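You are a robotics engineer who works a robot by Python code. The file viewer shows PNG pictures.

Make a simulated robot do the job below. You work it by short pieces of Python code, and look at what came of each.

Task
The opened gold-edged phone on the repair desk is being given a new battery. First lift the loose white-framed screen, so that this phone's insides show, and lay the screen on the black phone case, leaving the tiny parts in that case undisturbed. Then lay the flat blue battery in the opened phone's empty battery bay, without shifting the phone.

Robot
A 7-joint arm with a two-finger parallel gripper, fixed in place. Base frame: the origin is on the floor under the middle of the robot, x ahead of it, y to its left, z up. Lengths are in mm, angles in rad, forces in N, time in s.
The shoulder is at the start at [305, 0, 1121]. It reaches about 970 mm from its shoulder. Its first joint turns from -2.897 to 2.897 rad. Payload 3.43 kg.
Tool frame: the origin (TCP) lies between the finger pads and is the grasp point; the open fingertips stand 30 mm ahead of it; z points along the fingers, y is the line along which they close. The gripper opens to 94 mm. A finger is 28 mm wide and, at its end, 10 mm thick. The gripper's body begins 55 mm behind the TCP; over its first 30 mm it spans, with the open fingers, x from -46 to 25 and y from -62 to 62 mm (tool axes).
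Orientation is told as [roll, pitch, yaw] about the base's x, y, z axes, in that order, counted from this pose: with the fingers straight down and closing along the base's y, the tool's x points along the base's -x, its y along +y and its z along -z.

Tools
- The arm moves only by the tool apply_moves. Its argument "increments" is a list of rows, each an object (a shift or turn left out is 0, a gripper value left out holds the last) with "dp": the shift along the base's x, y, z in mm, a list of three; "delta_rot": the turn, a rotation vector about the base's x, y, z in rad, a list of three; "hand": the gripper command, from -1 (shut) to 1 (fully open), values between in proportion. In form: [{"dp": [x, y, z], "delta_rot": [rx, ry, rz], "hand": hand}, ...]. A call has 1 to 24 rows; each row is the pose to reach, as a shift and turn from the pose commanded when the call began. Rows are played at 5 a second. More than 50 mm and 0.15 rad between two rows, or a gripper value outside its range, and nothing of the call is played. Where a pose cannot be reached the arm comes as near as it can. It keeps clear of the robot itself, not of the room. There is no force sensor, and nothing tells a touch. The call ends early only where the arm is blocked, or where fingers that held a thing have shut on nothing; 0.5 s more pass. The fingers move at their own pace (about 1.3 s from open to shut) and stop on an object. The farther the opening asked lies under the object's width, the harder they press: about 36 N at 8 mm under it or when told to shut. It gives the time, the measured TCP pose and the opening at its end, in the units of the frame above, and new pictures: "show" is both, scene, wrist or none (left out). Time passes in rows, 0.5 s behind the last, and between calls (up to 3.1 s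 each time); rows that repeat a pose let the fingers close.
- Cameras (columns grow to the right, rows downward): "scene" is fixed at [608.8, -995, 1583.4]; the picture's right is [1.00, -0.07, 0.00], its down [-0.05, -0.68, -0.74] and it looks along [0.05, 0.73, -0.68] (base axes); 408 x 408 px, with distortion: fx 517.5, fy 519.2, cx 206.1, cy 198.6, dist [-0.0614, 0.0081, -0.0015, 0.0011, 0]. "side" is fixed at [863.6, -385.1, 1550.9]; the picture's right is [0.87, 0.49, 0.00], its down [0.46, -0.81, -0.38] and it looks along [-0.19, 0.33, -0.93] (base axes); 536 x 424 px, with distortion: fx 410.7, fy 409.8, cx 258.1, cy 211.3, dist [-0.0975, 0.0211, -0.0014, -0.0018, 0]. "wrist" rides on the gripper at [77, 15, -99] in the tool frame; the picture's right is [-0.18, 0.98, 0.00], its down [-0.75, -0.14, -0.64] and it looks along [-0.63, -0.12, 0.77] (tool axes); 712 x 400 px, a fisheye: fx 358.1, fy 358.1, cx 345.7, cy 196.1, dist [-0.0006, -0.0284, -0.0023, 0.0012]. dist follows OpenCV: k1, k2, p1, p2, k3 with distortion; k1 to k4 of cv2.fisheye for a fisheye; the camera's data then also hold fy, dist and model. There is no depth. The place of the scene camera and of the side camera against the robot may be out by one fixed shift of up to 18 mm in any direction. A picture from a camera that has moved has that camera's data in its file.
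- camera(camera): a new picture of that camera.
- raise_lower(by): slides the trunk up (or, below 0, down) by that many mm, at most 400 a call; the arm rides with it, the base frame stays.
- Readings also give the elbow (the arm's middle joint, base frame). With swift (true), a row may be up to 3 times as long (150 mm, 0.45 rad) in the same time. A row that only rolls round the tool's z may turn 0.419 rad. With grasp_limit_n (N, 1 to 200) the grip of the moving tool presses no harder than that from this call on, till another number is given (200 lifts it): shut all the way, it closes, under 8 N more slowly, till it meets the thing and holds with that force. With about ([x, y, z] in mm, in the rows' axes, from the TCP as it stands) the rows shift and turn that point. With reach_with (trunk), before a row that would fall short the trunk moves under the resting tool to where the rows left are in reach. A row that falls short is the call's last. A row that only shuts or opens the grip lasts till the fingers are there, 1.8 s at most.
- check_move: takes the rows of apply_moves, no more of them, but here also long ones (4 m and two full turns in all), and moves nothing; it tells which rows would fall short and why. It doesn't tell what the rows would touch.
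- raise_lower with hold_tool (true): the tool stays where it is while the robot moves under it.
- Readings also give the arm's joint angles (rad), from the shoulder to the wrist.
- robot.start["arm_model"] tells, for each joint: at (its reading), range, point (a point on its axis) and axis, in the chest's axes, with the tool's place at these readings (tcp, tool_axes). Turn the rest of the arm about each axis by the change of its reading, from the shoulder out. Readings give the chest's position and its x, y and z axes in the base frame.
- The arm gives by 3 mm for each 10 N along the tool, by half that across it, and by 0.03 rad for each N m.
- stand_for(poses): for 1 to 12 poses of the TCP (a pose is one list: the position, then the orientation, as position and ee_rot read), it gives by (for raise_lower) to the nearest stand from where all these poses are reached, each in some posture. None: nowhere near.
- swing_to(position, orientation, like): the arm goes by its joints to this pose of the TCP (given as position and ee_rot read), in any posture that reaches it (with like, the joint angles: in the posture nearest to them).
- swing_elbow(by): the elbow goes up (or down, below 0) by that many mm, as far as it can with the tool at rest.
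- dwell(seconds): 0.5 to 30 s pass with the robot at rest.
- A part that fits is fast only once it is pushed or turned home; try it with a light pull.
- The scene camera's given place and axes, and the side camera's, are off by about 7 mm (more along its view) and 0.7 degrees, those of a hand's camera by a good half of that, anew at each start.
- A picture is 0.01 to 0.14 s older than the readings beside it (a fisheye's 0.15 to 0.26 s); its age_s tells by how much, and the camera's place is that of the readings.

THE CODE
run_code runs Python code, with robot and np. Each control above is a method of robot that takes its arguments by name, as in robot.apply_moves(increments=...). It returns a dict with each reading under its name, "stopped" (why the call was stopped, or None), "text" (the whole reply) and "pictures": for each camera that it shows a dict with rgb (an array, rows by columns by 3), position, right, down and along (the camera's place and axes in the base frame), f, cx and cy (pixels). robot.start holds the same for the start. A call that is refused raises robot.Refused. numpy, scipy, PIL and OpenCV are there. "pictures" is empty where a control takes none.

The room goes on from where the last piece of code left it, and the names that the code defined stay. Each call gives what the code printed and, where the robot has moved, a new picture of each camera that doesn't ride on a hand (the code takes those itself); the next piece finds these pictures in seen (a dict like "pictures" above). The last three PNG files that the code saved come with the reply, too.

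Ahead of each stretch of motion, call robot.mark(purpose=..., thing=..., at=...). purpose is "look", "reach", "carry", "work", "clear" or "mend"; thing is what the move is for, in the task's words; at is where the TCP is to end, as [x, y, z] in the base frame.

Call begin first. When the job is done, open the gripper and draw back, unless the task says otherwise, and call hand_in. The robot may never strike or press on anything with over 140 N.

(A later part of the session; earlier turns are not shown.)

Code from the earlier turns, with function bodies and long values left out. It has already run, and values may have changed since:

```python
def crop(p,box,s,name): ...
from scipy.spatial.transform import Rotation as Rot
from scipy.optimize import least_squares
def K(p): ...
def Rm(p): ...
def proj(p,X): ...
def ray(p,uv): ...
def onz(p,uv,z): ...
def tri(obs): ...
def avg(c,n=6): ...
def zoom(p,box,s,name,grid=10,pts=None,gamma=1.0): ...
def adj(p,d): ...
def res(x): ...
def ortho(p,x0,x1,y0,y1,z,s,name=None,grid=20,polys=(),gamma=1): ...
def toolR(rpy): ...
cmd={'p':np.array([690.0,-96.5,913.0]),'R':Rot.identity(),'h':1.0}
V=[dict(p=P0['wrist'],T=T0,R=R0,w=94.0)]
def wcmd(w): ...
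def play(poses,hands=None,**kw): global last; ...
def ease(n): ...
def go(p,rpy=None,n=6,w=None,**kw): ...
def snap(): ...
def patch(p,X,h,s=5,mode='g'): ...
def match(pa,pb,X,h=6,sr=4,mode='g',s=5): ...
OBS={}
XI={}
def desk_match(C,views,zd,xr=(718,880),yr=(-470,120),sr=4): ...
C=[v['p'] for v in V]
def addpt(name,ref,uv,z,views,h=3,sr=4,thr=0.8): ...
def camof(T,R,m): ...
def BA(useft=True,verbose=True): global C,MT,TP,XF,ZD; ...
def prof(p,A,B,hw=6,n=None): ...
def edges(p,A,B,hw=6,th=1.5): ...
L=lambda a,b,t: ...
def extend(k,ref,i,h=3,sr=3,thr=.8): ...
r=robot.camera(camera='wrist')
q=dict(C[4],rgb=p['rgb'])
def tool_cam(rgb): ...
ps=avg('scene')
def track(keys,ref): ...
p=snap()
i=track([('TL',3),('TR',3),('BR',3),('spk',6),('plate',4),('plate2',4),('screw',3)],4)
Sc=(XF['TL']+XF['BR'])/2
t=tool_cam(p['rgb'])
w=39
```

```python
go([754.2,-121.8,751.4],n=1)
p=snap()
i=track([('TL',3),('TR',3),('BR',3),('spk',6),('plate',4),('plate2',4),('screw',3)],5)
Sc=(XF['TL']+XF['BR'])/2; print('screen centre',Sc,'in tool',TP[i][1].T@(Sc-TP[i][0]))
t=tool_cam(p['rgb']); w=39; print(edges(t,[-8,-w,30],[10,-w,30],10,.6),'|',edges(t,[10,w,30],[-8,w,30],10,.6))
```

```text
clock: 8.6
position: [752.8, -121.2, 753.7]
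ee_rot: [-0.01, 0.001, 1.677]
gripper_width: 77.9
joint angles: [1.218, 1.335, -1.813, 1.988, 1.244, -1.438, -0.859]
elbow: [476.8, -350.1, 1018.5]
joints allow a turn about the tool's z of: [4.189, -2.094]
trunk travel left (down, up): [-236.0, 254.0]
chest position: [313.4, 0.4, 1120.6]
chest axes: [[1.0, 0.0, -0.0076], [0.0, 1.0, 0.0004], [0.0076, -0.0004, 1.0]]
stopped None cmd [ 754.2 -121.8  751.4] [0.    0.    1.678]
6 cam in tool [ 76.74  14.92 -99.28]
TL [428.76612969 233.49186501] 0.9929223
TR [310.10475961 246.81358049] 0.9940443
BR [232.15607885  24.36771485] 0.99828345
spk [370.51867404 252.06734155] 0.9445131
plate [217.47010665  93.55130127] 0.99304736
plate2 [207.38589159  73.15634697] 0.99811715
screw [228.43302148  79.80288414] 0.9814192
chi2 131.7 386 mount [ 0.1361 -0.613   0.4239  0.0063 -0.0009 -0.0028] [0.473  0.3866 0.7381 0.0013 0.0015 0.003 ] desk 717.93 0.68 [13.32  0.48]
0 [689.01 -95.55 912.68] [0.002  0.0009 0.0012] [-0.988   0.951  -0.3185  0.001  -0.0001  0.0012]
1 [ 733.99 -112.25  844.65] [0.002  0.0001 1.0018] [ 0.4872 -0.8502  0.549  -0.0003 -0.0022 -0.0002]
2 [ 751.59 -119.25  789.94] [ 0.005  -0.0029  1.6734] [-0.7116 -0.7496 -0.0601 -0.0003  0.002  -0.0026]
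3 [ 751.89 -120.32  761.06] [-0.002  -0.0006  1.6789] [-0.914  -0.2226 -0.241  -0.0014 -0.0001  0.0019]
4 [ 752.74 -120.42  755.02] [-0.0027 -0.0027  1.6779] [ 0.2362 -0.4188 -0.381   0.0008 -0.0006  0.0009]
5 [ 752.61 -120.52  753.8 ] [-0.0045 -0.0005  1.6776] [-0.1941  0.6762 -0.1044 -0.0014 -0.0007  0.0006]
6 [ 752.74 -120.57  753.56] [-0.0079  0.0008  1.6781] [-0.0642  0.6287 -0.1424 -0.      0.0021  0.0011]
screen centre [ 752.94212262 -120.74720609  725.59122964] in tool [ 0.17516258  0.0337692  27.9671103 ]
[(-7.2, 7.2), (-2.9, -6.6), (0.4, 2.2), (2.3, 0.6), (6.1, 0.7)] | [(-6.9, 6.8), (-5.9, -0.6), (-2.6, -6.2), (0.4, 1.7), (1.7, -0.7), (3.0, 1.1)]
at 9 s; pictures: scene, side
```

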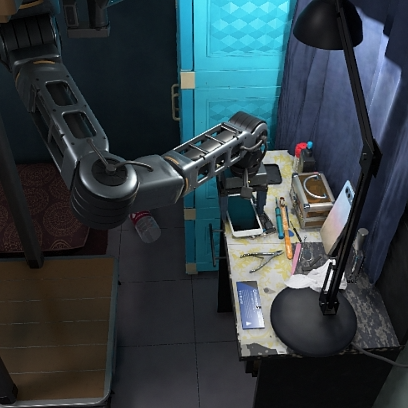

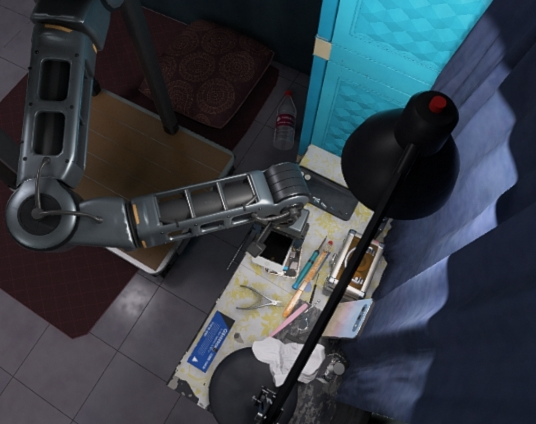

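```python
pp=np.array([754.0,-121.6,754.1])
play([(pp,cmd['R'])]*2,[wcmd(78),-1],grasp_limit_n=16)
p=snap(); zoom(p,(170,0,500,290),4,'a.png',grid=10,gamma=0.7)
i=len(V)-1
C.append(dict(camof(V[i]['T'],V[i]['R'],MT),rgb=p['rgb']))
def locate(i,refs,extra=(),sr=3,xr=(712,880),yr=(-470,120),quiet=False):
    # pose of wrist view i from the desk pattern (+ extra known points)
    while len(C)<=i: C.append(None)
    while len(TP)<=i: TP.append(None)
    C[i]=dict(camof(V[i]['T'],V[i]['R'],MT),rgb=V[i]['p']['rgb']); Xs=[];us=[]
    for x in range(xr[0],xr[1],6):
        for y in range(yr[0],yr[1],6):
            X=np.array([x,y,ZD],float)
            def ok(j):
                u=proj(C[j],X)[0]
                if not(10<u[0]<700 and 8<u[1]<290): return False
                A,g=patch(C[j],X,5,5,'y'); return g.min()>110 and A.std()>0.03 and A.max()<0.55 and A.min()>-0.08
            if not ok(i): continue
            g=[j for j in refs if ok(j)]
            if not g: continue
            ref=min(g,key=lambda j:np.linalg.norm(C[j]['position']-X))
            u,sc=match(C[ref],C[i],X,5,sr,'y')
            if sc>.93: Xs.append(X);us.append(u)
    for X,u in extra: Xs.append(X);us.append(u)
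    def f(d):
        T=V[i]['T']+d[:3]; R=Rot.from_rotvec(d[3:]).as_matrix()@V[i]['R']; n=camof(T,R,np.zeros(6))
        r=[d[:3]/.6,d[3:]/.002,(n['position']-V[i]['p']['position'])/0.6,Rot.from_matrix(Rm(n).T@Rm(V[i]['p'])).as_rotvec()/0.002]
        if Xs:
            e=(proj(camof(T,R,MT),Xs)-np.array(us)).ravel()/.4; r.append(e/(1+e*e/4)**.25)
        return np.concatenate(r)
    s=least_squares(f,np.zeros(6),x_scale=[1,1,1,.003,.003,.003]); d=s.x
    TP[i]=(V[i]['T']+d[:3],Rot.from_rotvec(d[3:]).as_matrix()@V[i]['R']); C[i]=dict(camof(*TP[i],MT),rgb=V[i]['p']['rgb'])
    print('view',i,len(Xs),'pts chi2',round(2*s.cost,1),TP[i][0].round(2),Rot.from_matrix(TP[i][1]@np.diag([-1.,1,-1])).as_euler('xyz').round(4))
locate(i,[2,3,6])
for k,h in [('TL',3),('TR',3),('BR',3),('spk',6),('plate',4),('plate2',4),('screw',3)]:
    u,sc=match(C[6],C[i],XF[k],h,4); print(k,(onz(C[i],u,XF[k][2])[0]-XF[k]).round(2),sc)
t=tool_cam(p['rgb']); w=last['gripper_width']/2; print(edges(t,[-8,-w,30],[10,-w,30],10,.6),'|',edges(t,[10,w,30],[-8,w,30],10,.6))
```

```text
clock: 10.1
position: [752.6, -121.1, 754.2]
ee_rot: [-0.001, -0.002, 1.68]
gripper_width: 70.5
joint angles: [1.215, 1.335, -1.812, 1.983, 1.255, -1.445, -0.862]
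elbow: [473.7, -352.9, 1018.6]
joints allow a turn about the tool's z of: [4.189, -2.094]
trunk travel left (down, up): [-236.0, 254.0]
chest position: [313.6, 0.3, 1120.5]
chest axes: [[1.0, 0.0, -0.0077], [0.0, 1.0, 0.0005], [0.0077, -0.0005, 1.0]]
stopped None cmd [ 754.  -121.6  754.1] [0.    0.    1.678]
7 cam in tool [ 77.21  14.12 -99.67]
view 7 13 pts chi2 7.7 [ 752.71 -121.11  754.07] [ 0.0016 -0.0021  1.6796]
TL [-0.1   0.11  0.  ] 0.9900077
TR [0.04 0.06 0.  ] 0.9939549
BR [ 0.07 -0.04  0.  ] 0.99773777
spk [0.3  0.21 0.  ] 0.984748
plate [-0.16 -0.11  0.  ] 0.992231
plate2 [-0.08  0.01  0.  ] 0.9980578
screw [-0.   -0.08  0.  ] 0.97822696
[(-3.1, 5.4), (-1.9, -0.7), (1.1, -1.9)] | [(-3.7, 5.5), (-2.5, -0.7), (0.5, -3.3), (1.8, 0.7), (3.0, 1.2)]
at 10 s; pictures: scene, side, a.png
```

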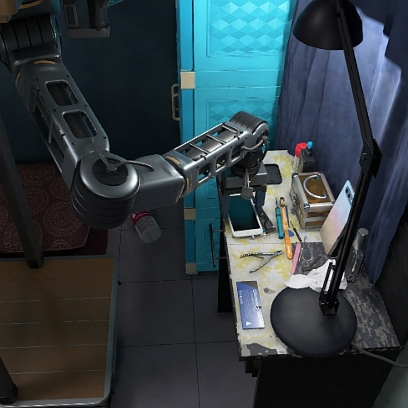

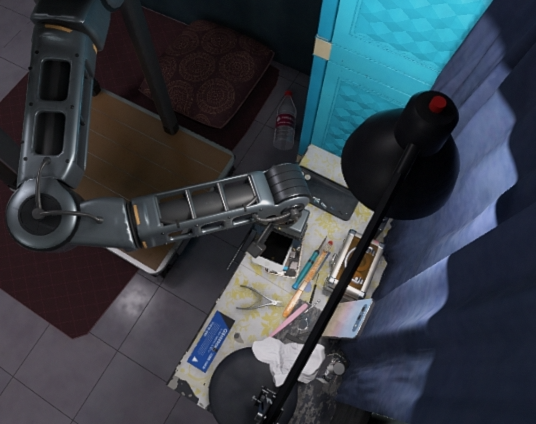

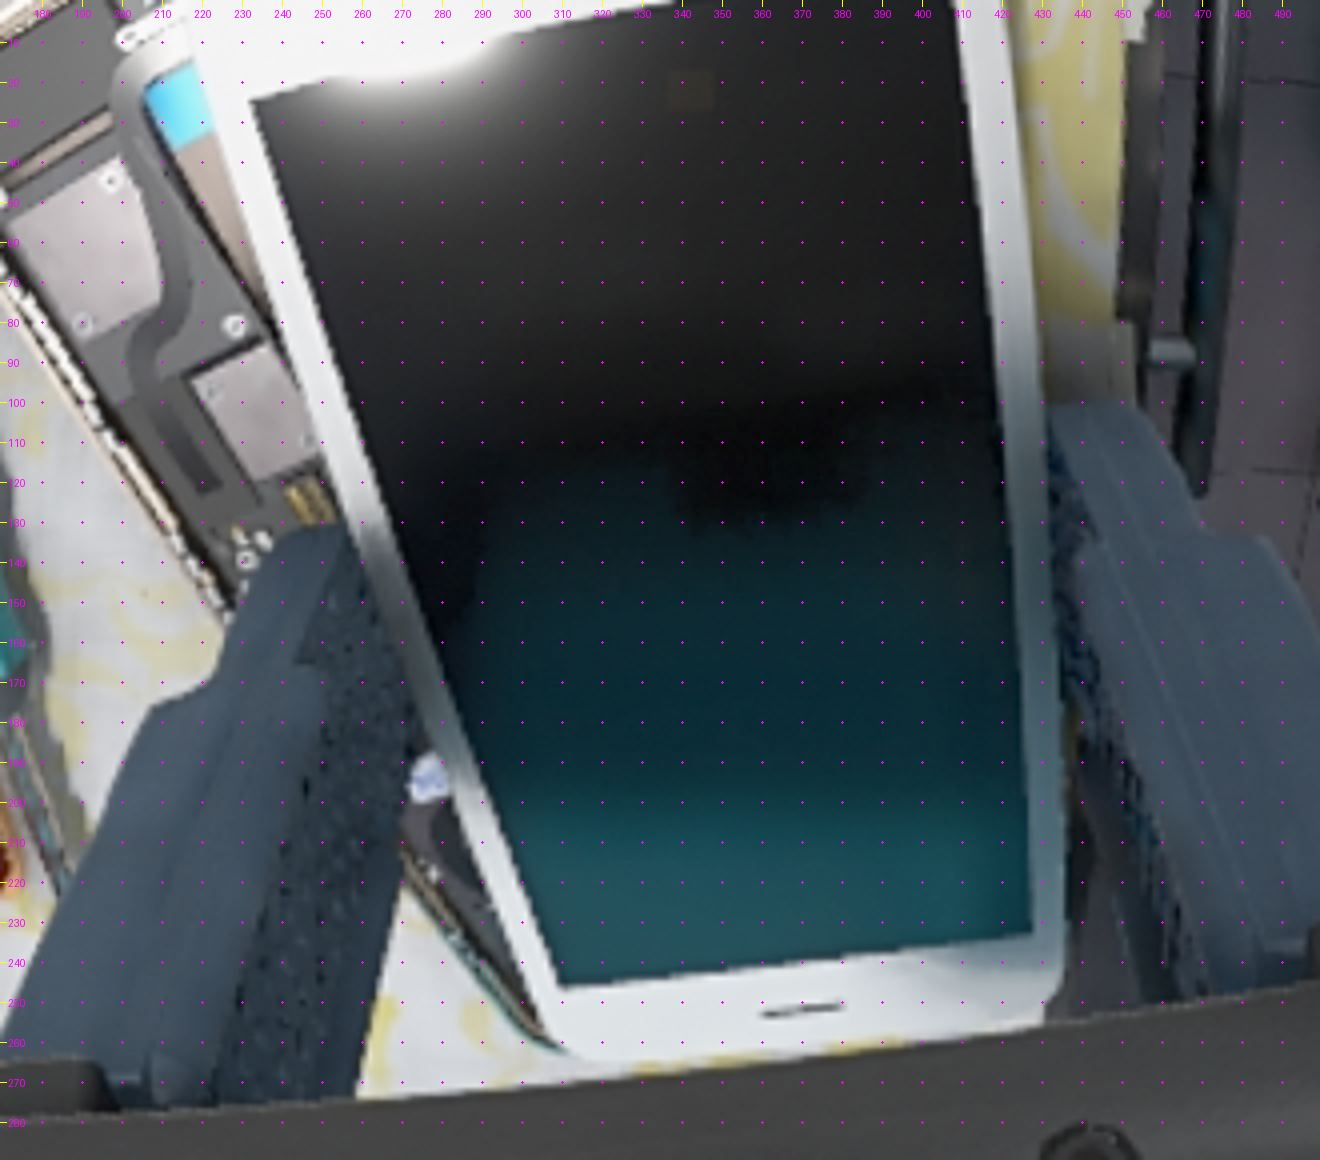

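```python
robot.mark(purpose='carry',thing='white-framed screen',at=[789,17,758])
go([754,-121.6,772],n=5)
p=snap(); zoom(p,(170,0,500,290),4,'a.png',grid=10,gamma=0.7)
i=len(V)-1; locate(i,[1,2,3])
for k,h in [('plate',4),('plate2',4),('screw',3)]:
    u,sc=match(C[3],C[i],XF[k],h,4); print(k,(onz(C[i],u,XF[k][2])[0]-XF[k]).round(2),sc)
ST={k:TP[7][1].T@(XF[k]-TP[7][0]) for k in['TL','TR','BR']}; print(ST)
def inhand(i):
    for k in ST:
        a=tool_cam(V[7]['p']['rgb']); u,sc=match(a,tool_cam(V[i]['p']['rgb']),ST[k],3,4); print(k,None if u is None else (u-proj(a,ST[k])[0]).round(2),sc)
inhand(i)
```

```text
clock: 11.4
position: [752.8, -120.1, 771.6]
ee_rot: [-0.001, -0.002, 1.68]
gripper_width: 70.5
joint angles: [1.218, 1.356, -1.782, 2.004, 1.283, -1.466, -0.855]
elbow: [475.5, -352.6, 1027.2]
joints allow a turn about the tool's z of: [4.014, -2.094]
trunk travel left (down, up): [-236.0, 254.0]
chest position: [313.6, 0.3, 1120.5]
chest axes: [[1.0, 0.0, -0.0077], [0.0, 1.0, 0.0005], [0.0077, -0.0005, 1.0]]
stopped None cmd [ 754.  -121.6  772. ] [0.    0.    1.678]
8 cam in tool [ 76.96  16.41 -99.37]
view 8 20 pts chi2 16.8 [ 752.31 -120.09  770.69] [ 0.001  -0.0011  1.6789]
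plate [-0.18 -0.12  0.  ] 0.98997897
plate2 [-0.2 -0.2  0. ] 0.99770683
screw [-1.07  0.09  0.  ] 0.40590322
{'TL': array([-59.3910435 ,  31.324066  ,  28.24276266]), 'TR': array([-59.61932392, -31.41798564,  28.78834192]), 'BR': array([ 58.84655452, -31.94687816,  28.71015674])}
TL [-0.01 -0.03] 0.9996167
TR [-0.07 -0.03] 0.9994884
BR [-0.02  0.  ] 0.99979293
at 11 s; pictures: scene, side, a.png
```

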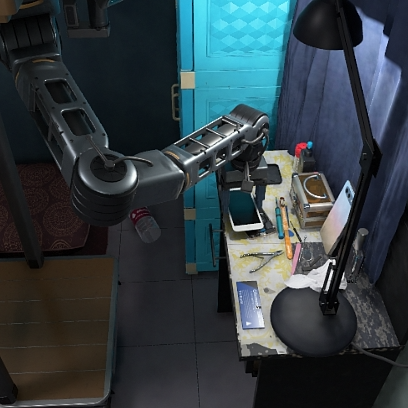

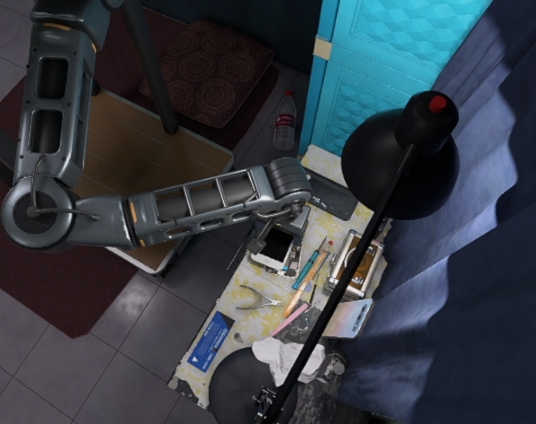

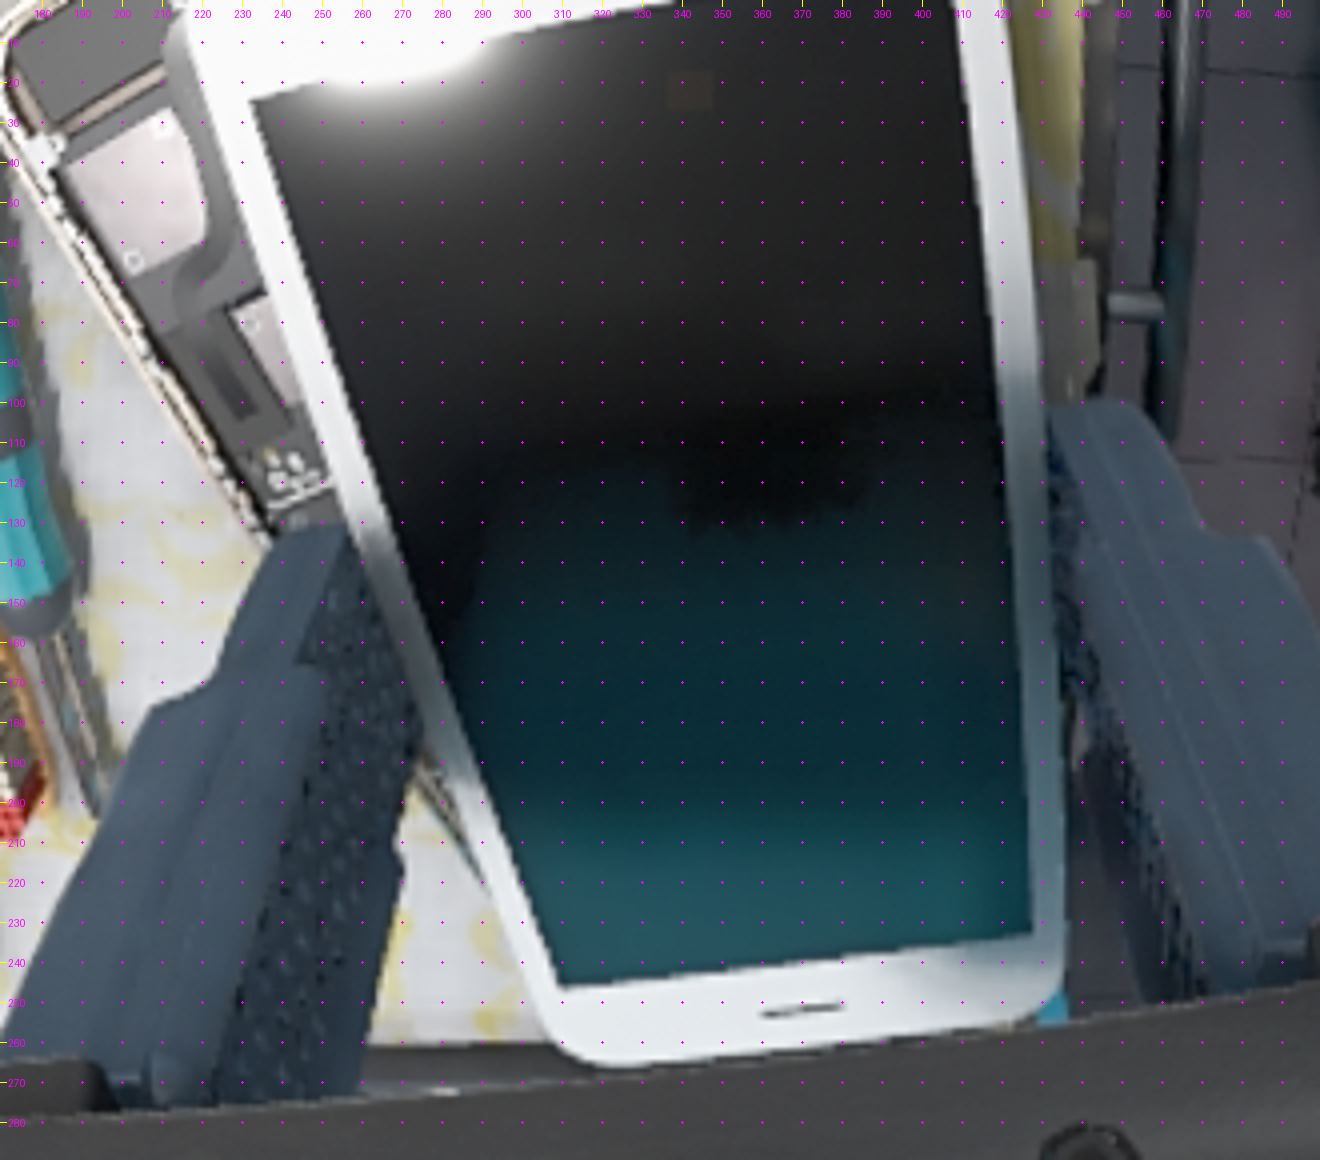

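```python
def arc(p,rpy,n,lift=0,w=None,**kw):
    R1=Rot.from_euler('xyz',rpy); rv=(R1*cmd['R'].inv()).as_rotvec(); p=np.array(p,float)
    poses=[(cmd['p']+(p-cmd['p'])*t+np.array([0,0,lift*np.sin(np.pi*(k+1)/n)]),Rot.from_rotvec(rv*t)*cmd['R']) for k,t in enumerate(ease(n))]
    rows=[{'dp':list(map(float,q-cmd['p'])),'delta_rot':list(map(float,(R*cmd['R'].inv()).as_rotvec()))} for q,R in poses]
    t=robot.check_move(increments=rows)['text']; print(t)
    if 'every row is in reach' in t: return play(poses,None if w is None else [wcmd(w)]*n,**kw)
arc([790,15.5,768],[0,0,2.5],14,lift=12)
p=snap(); zoom(p,(60,0,660,300),2.6,'a.png',grid=20,gamma=0.7)
i=len(V)-1; inhand(i); locate(i,[0,1,2])
ortho(C[i],690,890,-70,110,728,5,'b.png',grid=10,gamma=.6)
```

```text
every row is in reach
clock: 14.5
position: [788.6, 16.8, 767.7]
ee_rot: [-0.005, 0.001, 2.497]
gripper_width: 70.5
joint angles: [0.88, 1.375, -1.789, 1.934, 1.3, -1.435, -1.403]
elbow: [586.3, -281.3, 1034.3]
joints allow a turn about the tool's z of: [4.712, -1.571]
trunk travel left (down, up): [-236.0, 254.0]
chest position: [313.7, 0.6, 1120.0]
chest axes: [[1.0, 0.0, -0.0079], [0.0, 1.0, 0.0002], [0.0079, -0.0002, 1.0]]
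stopped None cmd [790.   15.5 768. ] [0.  0.  2.5]
9 cam in tool [ 77.07  14.2  -98.6 ]
TL [-0.22 -0.15] 0.9937445
TR [-0.03  0.09] 0.998632
BR [ 0.19 -0.04] 0.99771535
view 9 22 pts chi2 111.9 [788.63  16.43 769.35] [-0.0012 -0.0002  2.4947]
at 15 s; pictures: scene, side, a.png, b.png
```

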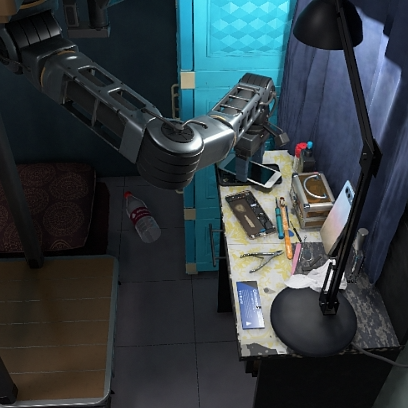

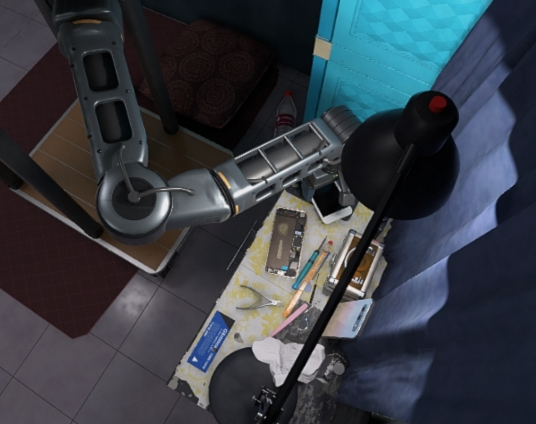

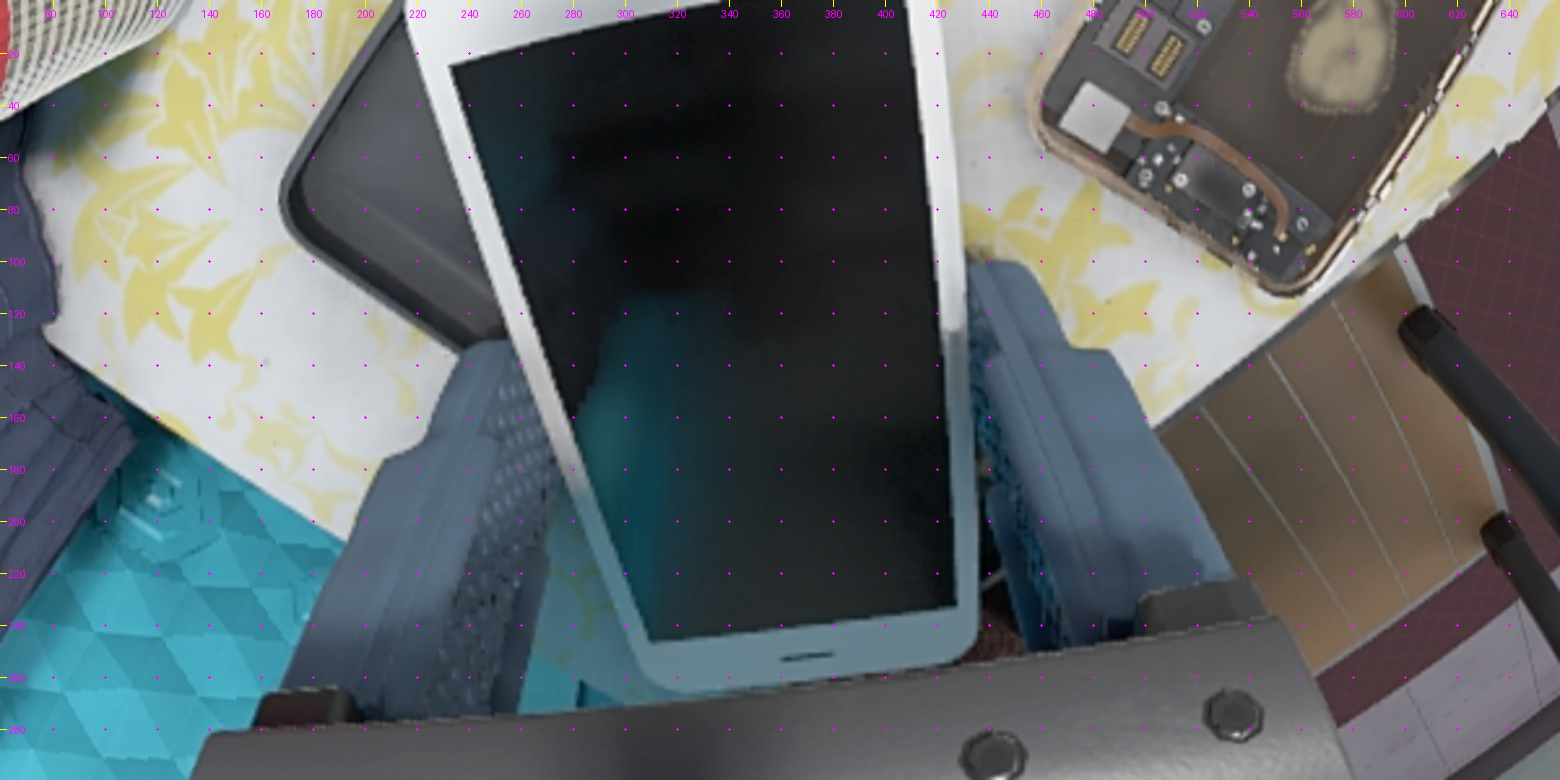

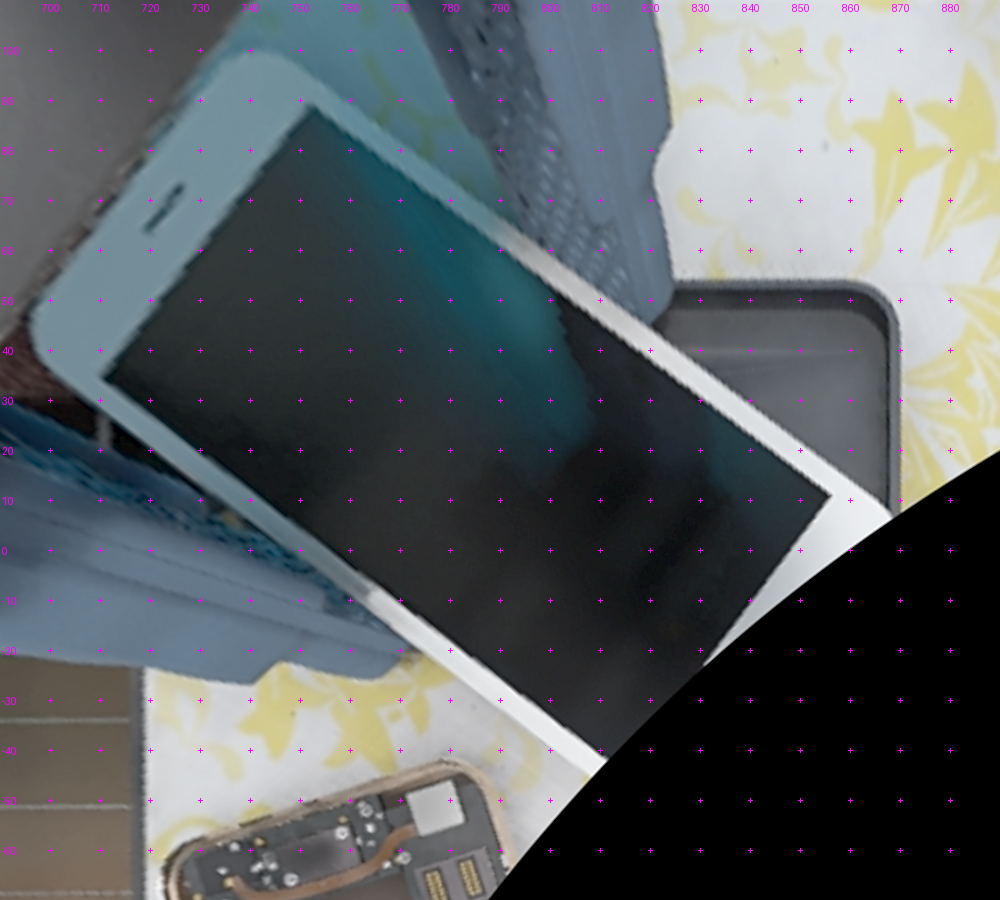

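```python
for k in XF: XI[k]=XF[k]
for k in [k for k in OBS if k[0]=='d' and k[1].isdigit()]: del OBS[k]
print(desk_match(C,[0,1,2,3,7,8,9],ZD,sr=2),[sum(i in o for o in OBS.values()) for i in range(len(V))])
BA()
for z in (726,727,728,729):
    print(z)
    for j,xa,xb in[(0,740,785),(1,745,810),(9,828,855)]: print('  far',j,edges(C[j],[xb,53,z],[xa,53,z],4,1.2))
    for j,ya,yb in[(0,-6,2),(1,-5,20),(9,15,40)]: print('  end',j,edges(C[j],[869,ya,z],[869,yb,z],4,1.2))
    for j,xa,xb in[(0,740,845),(1,745,845),(2,745,820)]: print('  near',j,edges(C[j],[xb,-19,z],[xa,-19,z],4,.4))
```

```text
109 [110, 102, 34, 21, 7, 7, 7, 5, 7, 15]
chi2 186.2 458 mount [ 0.0072 -0.5296 -0.0186  0.0061  0.0013 -0.0029] [0.428  0.3585 0.6722 0.0012 0.0013 0.0025] desk 717.35 0.6 [13.33  0.56]
0 [689.09 -95.3  912.84] [0.0009 0.0003 0.0023] [-0.9123  1.196  -0.1619 -0.0001 -0.0007  0.0023]
1 [ 734.08 -112.09  844.67] [ 0.002  -0.0004  1.0026] [ 0.5821 -0.6882  0.5656  0.0002 -0.0024  0.0006]
2 [ 751.64 -119.16  789.94] [ 0.0049 -0.0029  1.6737] [-0.6617 -0.656  -0.0636 -0.0003  0.0019 -0.0023]
3 [ 751.89 -120.31  761.06] [-0.0017 -0.0007  1.6791] [-0.9139 -0.2102 -0.2449 -0.0013  0.0001  0.0021]
4 [ 752.75 -120.42  754.98] [-0.0027 -0.0027  1.6778] [ 0.2487 -0.4157 -0.4199  0.0008 -0.0006  0.0008]
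5 [ 752.62 -120.52  753.75] [-0.0045 -0.0005  1.6775] [-0.1832  0.6765 -0.1468 -0.0014 -0.0006  0.0005]
6 [ 752.75 -120.57  753.51] [-0.0078  0.0008  1.6781] [-0.0532  0.6286 -0.1851 -0.      0.0022  0.0011]
7 [ 752.89 -121.15  753.92] [ 0.0016 -0.0013  1.6798] [ 0.2948 -0.0496 -0.2811 -0.0009  0.0025 -0.0002]
8 [ 752.16 -120.26  771.03] [ 0.0007 -0.0004  1.679 ] [-0.644  -0.1598 -0.5684 -0.0018  0.0016 -0.001 ]
9 [788.51  17.1  768.68] [-0.0017 -0.0008  2.4958] [-0.0919  0.3021  0.9763 -0.0016  0.0034 -0.0012]
TL [714.9  -65.2  725.75] h 8.4 [array([-0. , -0.1]), array([-0.1, -0.1]), array([0.2, 0.1]), array([-0.2,  0.1]), array([0. , 0.1]), array([0. , 0.1]), array([-0.1, -0.1])]
TR [777.43 -58.05 724.99] h 7.64 [array([-0.1,  0.1]), array([0.1, 0.4]), array([-0.,  0.]), array([-0.1, -0.1]), array([ 0. , -0.1]), array([ 0.1, -0. ]), array([0.2, 0. ])]
BR [ 791.   -176.1   724.74] h 7.39 [array([-0.2,  0. ]), array([0.4, 0.2]), array([ 0.2, -0.1]), array([ 0. , -0.1]), array([-0.1,  0.1]), array([0., 0.])]
spk [745.45 -52.37 725.3 ] h 7.95 [array([-0.4,  0.1]), array([-0.1, -0.3]), array([-0.1, -0. ]), array([0.3, 0. ]), array([0.1, 0.1]), array([-0.1, -0.1]), array([-0.1,  0. ])]
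gold [ 794.35 -130.5   722.18] h 4.83 [array([ 0. , -0.1]), array([-0. ,  0.1])]
plate [ 804.89 -147.52  721.15] h 3.8 [array([ 0.3, -0.1]), array([0.2, 0.3]), array([ 0.1, -0.2]), array([-0.,  0.]), array([-0.1,  0. ]), array([-0., -0.]), array([-0.1, -0. ])]
plate2 [ 807.29 -156.96  720.55] h 3.2 [array([-0., -0.]), array([-0.3, -0.6]), array([ 0.1, -0. ]), array([-0.1,  0.1]), array([-0.1,  0.1]), array([-0., -0.]), array([0., 0.])]
screw [ 798.65 -152.77  721.01] h 3.66 [array([ 0.2, -0.2]), array([0.1, 0. ]), array([-0.1, -0.1]), array([-0.1,  0.1]), array([0., 0.]), array([0.1, 0.1])]
sim [727.01   5.24 719.52] h 2.17 [array([-0. , -0.1]), array([-0. , -0.1]), array([-0.1,  0.1])]
726
  far 0 [(-2.1, -1.7), (2.5, 5.9)]
  far 1 [(2.5, 5.3)]
  far 9 [(-3.3, -2.0), (1.1, 3.6), (3.0, 10.1)]
  end 0 [(-3.6, 2.0), (-1.1, -1.9), (1.0, 4.3)]
  end 1 [(-3.5, 1.5), (-1.4, -1.5), (1.8, 5.4)]
  end 9 [(-1.7, -3.5), (-0.8, 7.4), (0.4, -1.3), (1.4, 13.2)]
  near 0 [(-3.3, 1.4), (-1.7, -9.8), (0.2, 2.5), (2.5, -0.7)]
  near 1 [(-3.7, -3.8), (-2.0, 0.5), (0.7, 1.2)]
  near 2 [(1.6, 1.8), (3.2, 1.3)]
727
  far 0 [(-2.6, -1.7), (2.0, 6.0)]
  far 1 [(1.7, 5.3)]
  far 9 [(-3.7, -1.6), (0.4, 3.6), (2.3, 10.2)]
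  end 0 [(-2.0, -1.9), (0.2, 4.3)]
  end 1 [(-2.2, -1.4), (0.9, 5.4)]
  end 9 [(-1.9, -3.6), (-1.0, 7.4), (0.2, -1.4), (1.2, 13.3)]
  near 0 [(-3.5, 1.4), (-1.9, -9.9), (-0.1, 2.5), (2.3, -0.7)]
  near 1 [(-3.8, -0.9), (-2.7, 0.5), (-0.1, 1.2)]
  near 2 [(0.5, 1.8)]
728
  far 0 [(-3.1, -1.7), (1.5, 6.0)]
  far 1 [(0.5, 5.2)]
  far 9 [(-0.3, 3.6), (1.6, 10.3)]
  end 0 [(-2.9, -1.9), (-0.7, 4.3)]
  end 1 [(-3.1, -1.3), (0.0, 5.3)]
  end 9 [(-2.0, -3.6), (-1.2, 7.5), (0.0, -1.4), (1.0, 13.4)]
  near 0 [(-3.7, 1.3), (-2.1, -9.9), (-0.3, 2.5), (2.1, -0.7)]
  near 1 [(-3.4, 0.5), (-0.7, 1.2), (3.6, 0.5)]
  near 2 [(-0.6, 1.8), (3.1, -0.8)]
729
  far 0 [(-3.5, -1.7), (1.1, 5.9)]
  far 1 [(-0.4, 5.5)]
  far 9 [(-0.9, 3.6), (0.9, 10.3)]
  end 0 [(-3.6, -1.8), (-1.6, 4.4)]
  end 1 [(-0.9, 5.1)]
  end 9 [(-2.2, -3.6), (-1.4, 7.5), (-0.2, -1.4), (0.8, 13.5)]
  near 0 [(-3.8, 1.0), (-2.3, -9.9), (-0.5, 2.5), (1.9, -0.7)]
  near 1 [(-3.6, 0.4), (-1.5, 1.2), (3.5, 0.8)]
  near 2 [(-1.7, 1.8), (2.0, -0.8)]
at 15 s; pictures: none, as the robot has not moved
```

```python
go([790.3,15.5,757.0],[0.001,0,2.5],n=5)
p=snap(); zoom(p,(60,0,660,300),2.6,'a.png',grid=20,gamma=0.7)
i=len(V)-1; inhand(i); locate(i,[9])
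```

```text
clock: 15.8
position: [788.5, 17.3, 759.2]
ee_rot: [-0.002, 0.001, 2.497]
gripper_width: 70.5
joint angles: [0.878, 1.363, -1.801, 1.923, 1.285, -1.428, -1.405]
elbow: [587.3, -275.8, 1031.5]
joints allow a turn about the tool's z of: [4.712, -1.571]
trunk travel left (down, up): [-236.0, 254.0]
chest position: [313.5, 0.6, 1120.2]
chest axes: [[1.0, 0.0, -0.0077], [0.0, 1.0, 0.0002], [0.0077, -0.0002, 1.0]]
stopped None cmd [790.3  15.5 757. ] [0.001 0.    2.5  ]
10 cam in tool [ 77.37  14.4  -98.95]
TL [-0.22 -0.16] 0.9939849
TR [0.01 0.12] 0.9988305
BR [ 0.17 -0.05] 0.9978731
view 10 90 pts chi2 29.3 [789.17  18.3  758.21] [-0.0018  0.0017  2.4993]
at 16 s; pictures: scene, side, a.png
```

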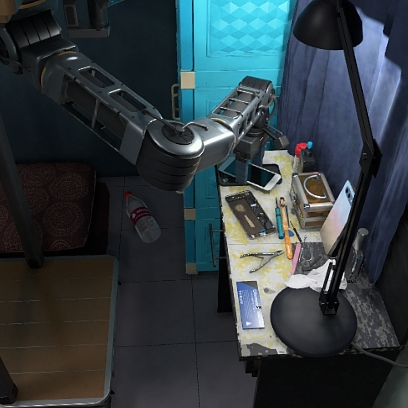

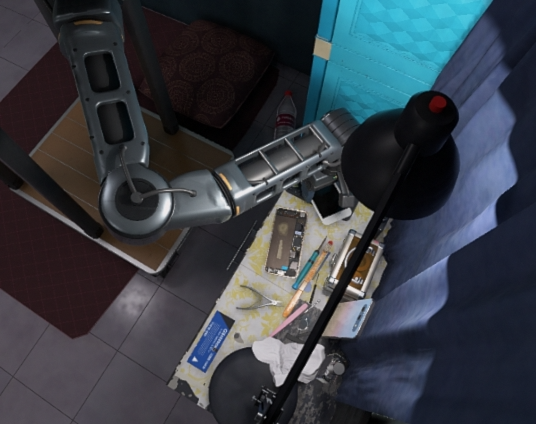

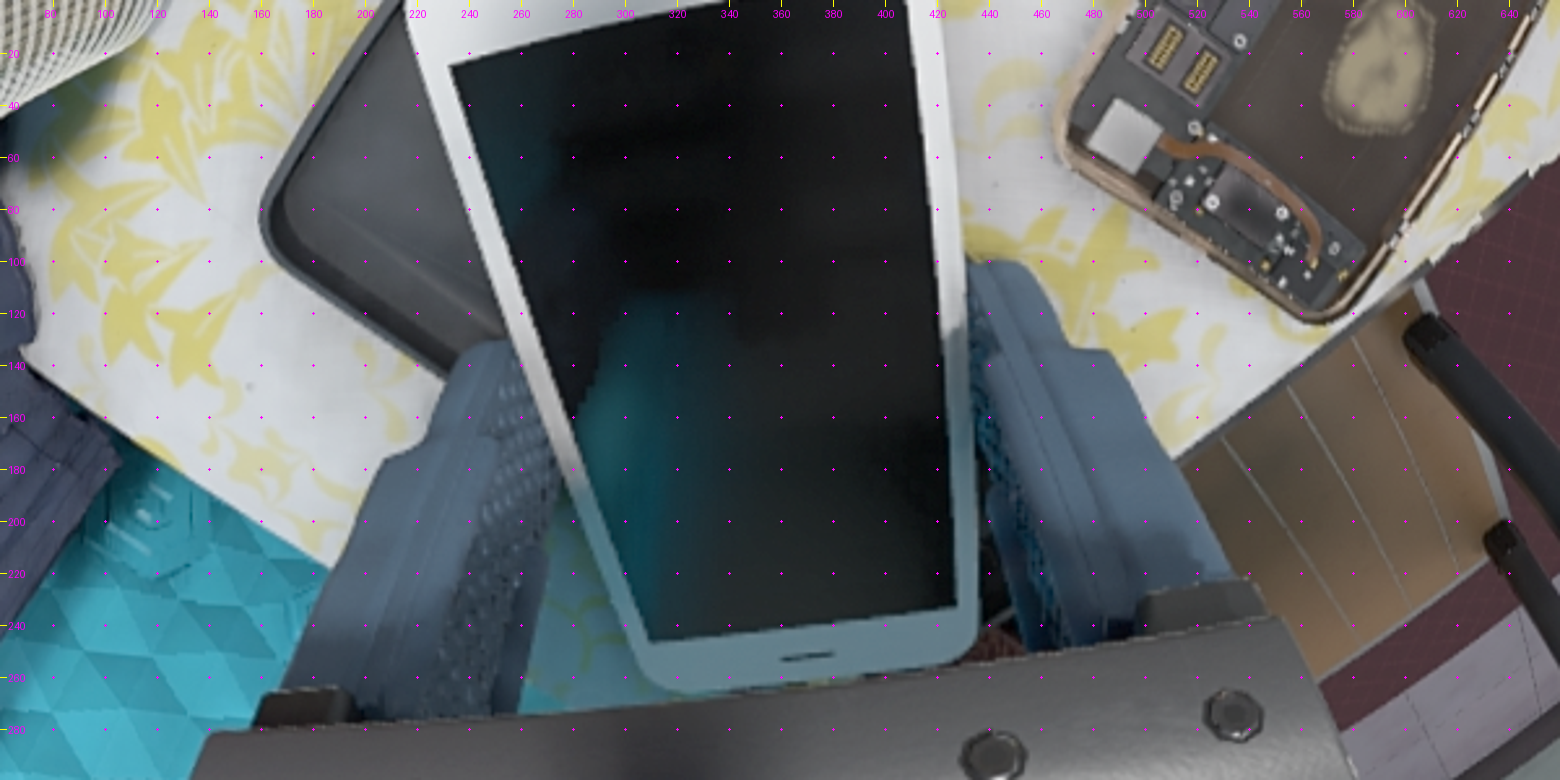

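```python
robot.mark(purpose='clear',thing='white-framed screen',at=[788,5,795])
p0=cmd['p'].copy(); R=cmd['R']
poses=[(p0,R),(p0+[0,0,2],R),(p0+[0,0,10],R),(p0+[0,-2,24],R),(p0+[-2,-10,38],R)]
play(poses,[wcmd(80)]*5)
p=snap(); zoom(p,(60,0,660,300),2.6,'a.png',grid=20,gamma=0.7)
i=len(V)-1; locate(i,[9,10])
ortho(C[i],690,890,-130,110,728,4,'b.png',grid=10,gamma=.6)
```

```text
clock: 17.9
position: [786.7, 6.5, 794.4]
ee_rot: [-0.002, 0.0, 2.497]
gripper_width: 79.2
joint angles: [0.906, 1.421, -1.759, 1.965, 1.351, -1.454, -1.41]
elbow: [580.7, -288.6, 1054.7]
joints allow a turn about the tool's z of: [4.538, -1.571]
trunk travel left (down, up): [-236.0, 254.0]
chest position: [313.7, 0.6, 1120.8]
chest axes: [[1.0, 0.0001, -0.0078], [-0.0001, 1.0, 0.0003], [0.0078, -0.0003, 1.0]]
stopped None cmd [788.3   5.5 795. ] [0.001 0.    2.5  ]
11 cam in tool [ 76.2   15.96 -98.63]
view 11 73 pts chi2 38.6 [787.07   7.92 793.88] [-0.0036  0.0011  2.4993]
at 18 s; pictures: scene, side, a.png, b.png
```

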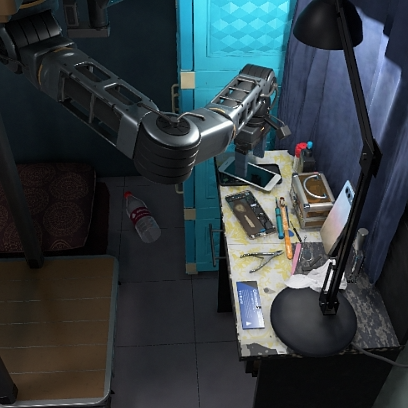

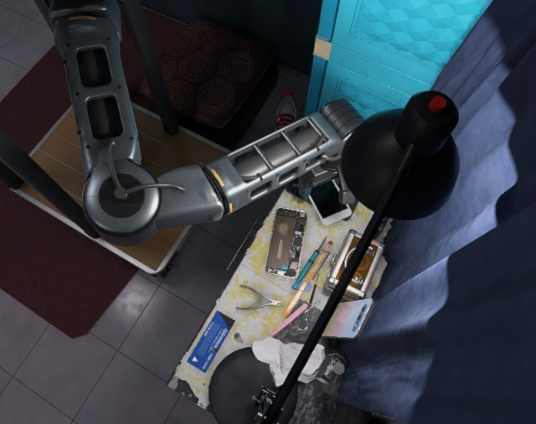

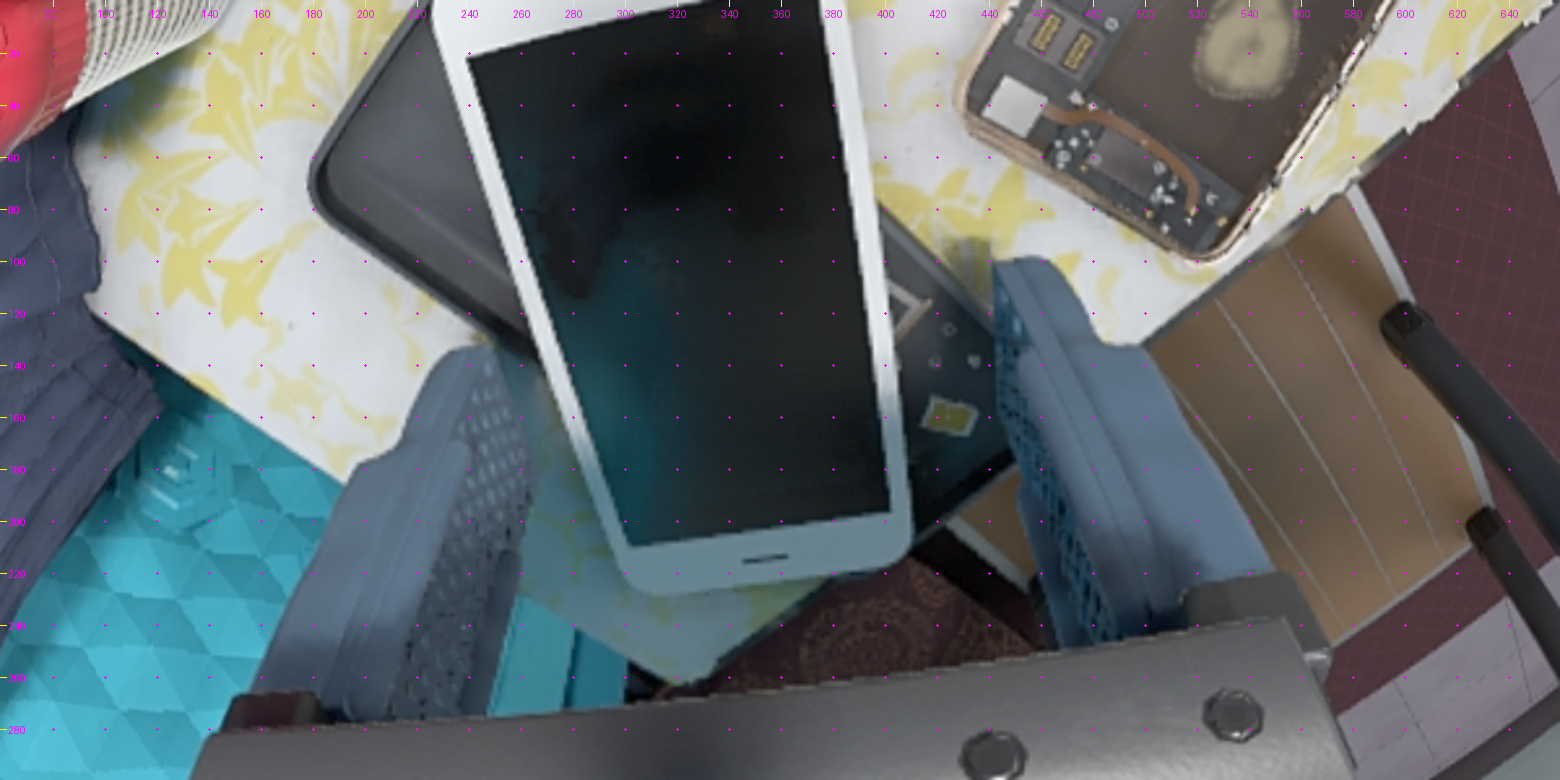

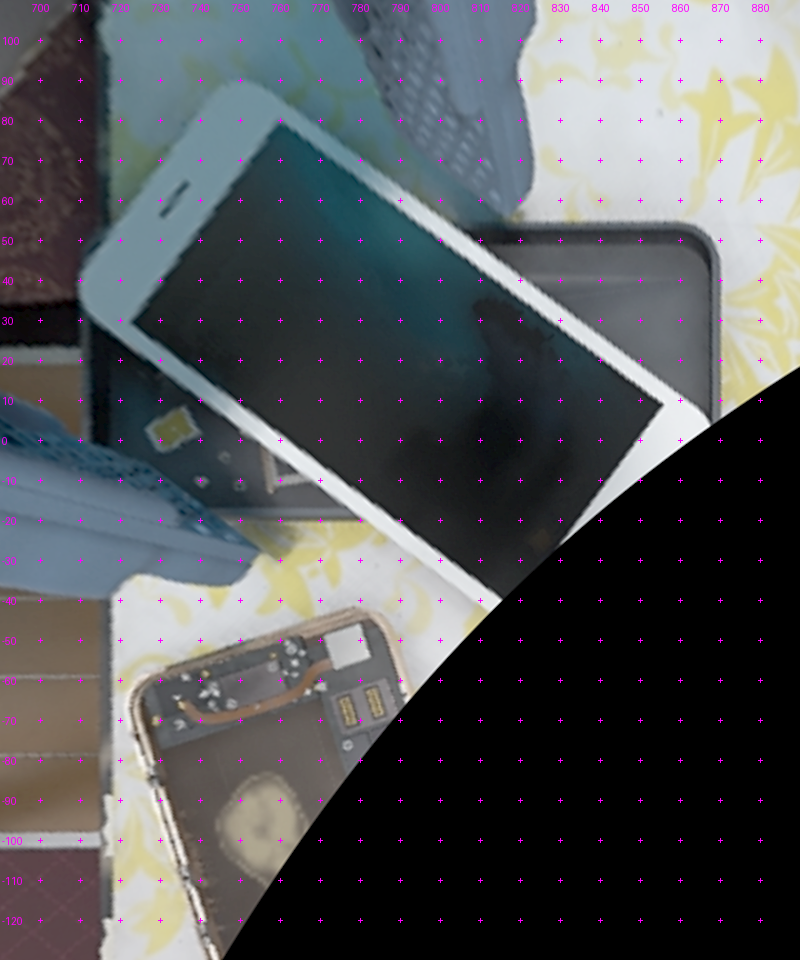

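```python
robot.mark(purpose='reach',thing='flat blue battery',at=[740,-379,749])
arc([766,-172,795],[0,0,1.95],10,lift=8)
p=snap(); zoom(p,(150,0,520,280),4,'a.png',grid=10,gamma=0.8)
i=len(V)-1; locate(i,[0,1,2,9,11])
ortho(C[i],700,850,-215,-30,721,6,'b.png',grid=10,gamma=.7)
```

```text
every row is in reach
clock: 20.2
position: [764.2, -170.9, 794.8]
ee_rot: [-0.003, -0.007, 1.954]
gripper_width: 79.2
joint angles: [1.269, 1.421, -1.754, 1.937, 1.363, -1.445, -1.258]
elbow: [459.5, -368.1, 1055.1]
joints allow a turn about the tool's z of: [4.363, -1.745]
trunk travel left (down, up): [-236.0, 254.0]
chest position: [314.6, 0.1, 1118.6]
chest axes: [[1.0, 0.0, -0.0077], [0.0, 1.0, 0.0006], [0.0077, -0.0006, 1.0]]
stopped None cmd [ 766. -172.  795.] [0.   0.   1.95]
12 cam in tool [ 76.05  16.62 -98.99]
view 12 40 pts chi2 137.5 [ 764.73 -169.64  794.9 ] [-0.0024 -0.0054  1.9584]
at 20 s; pictures: scene, side, a.png, b.png
```

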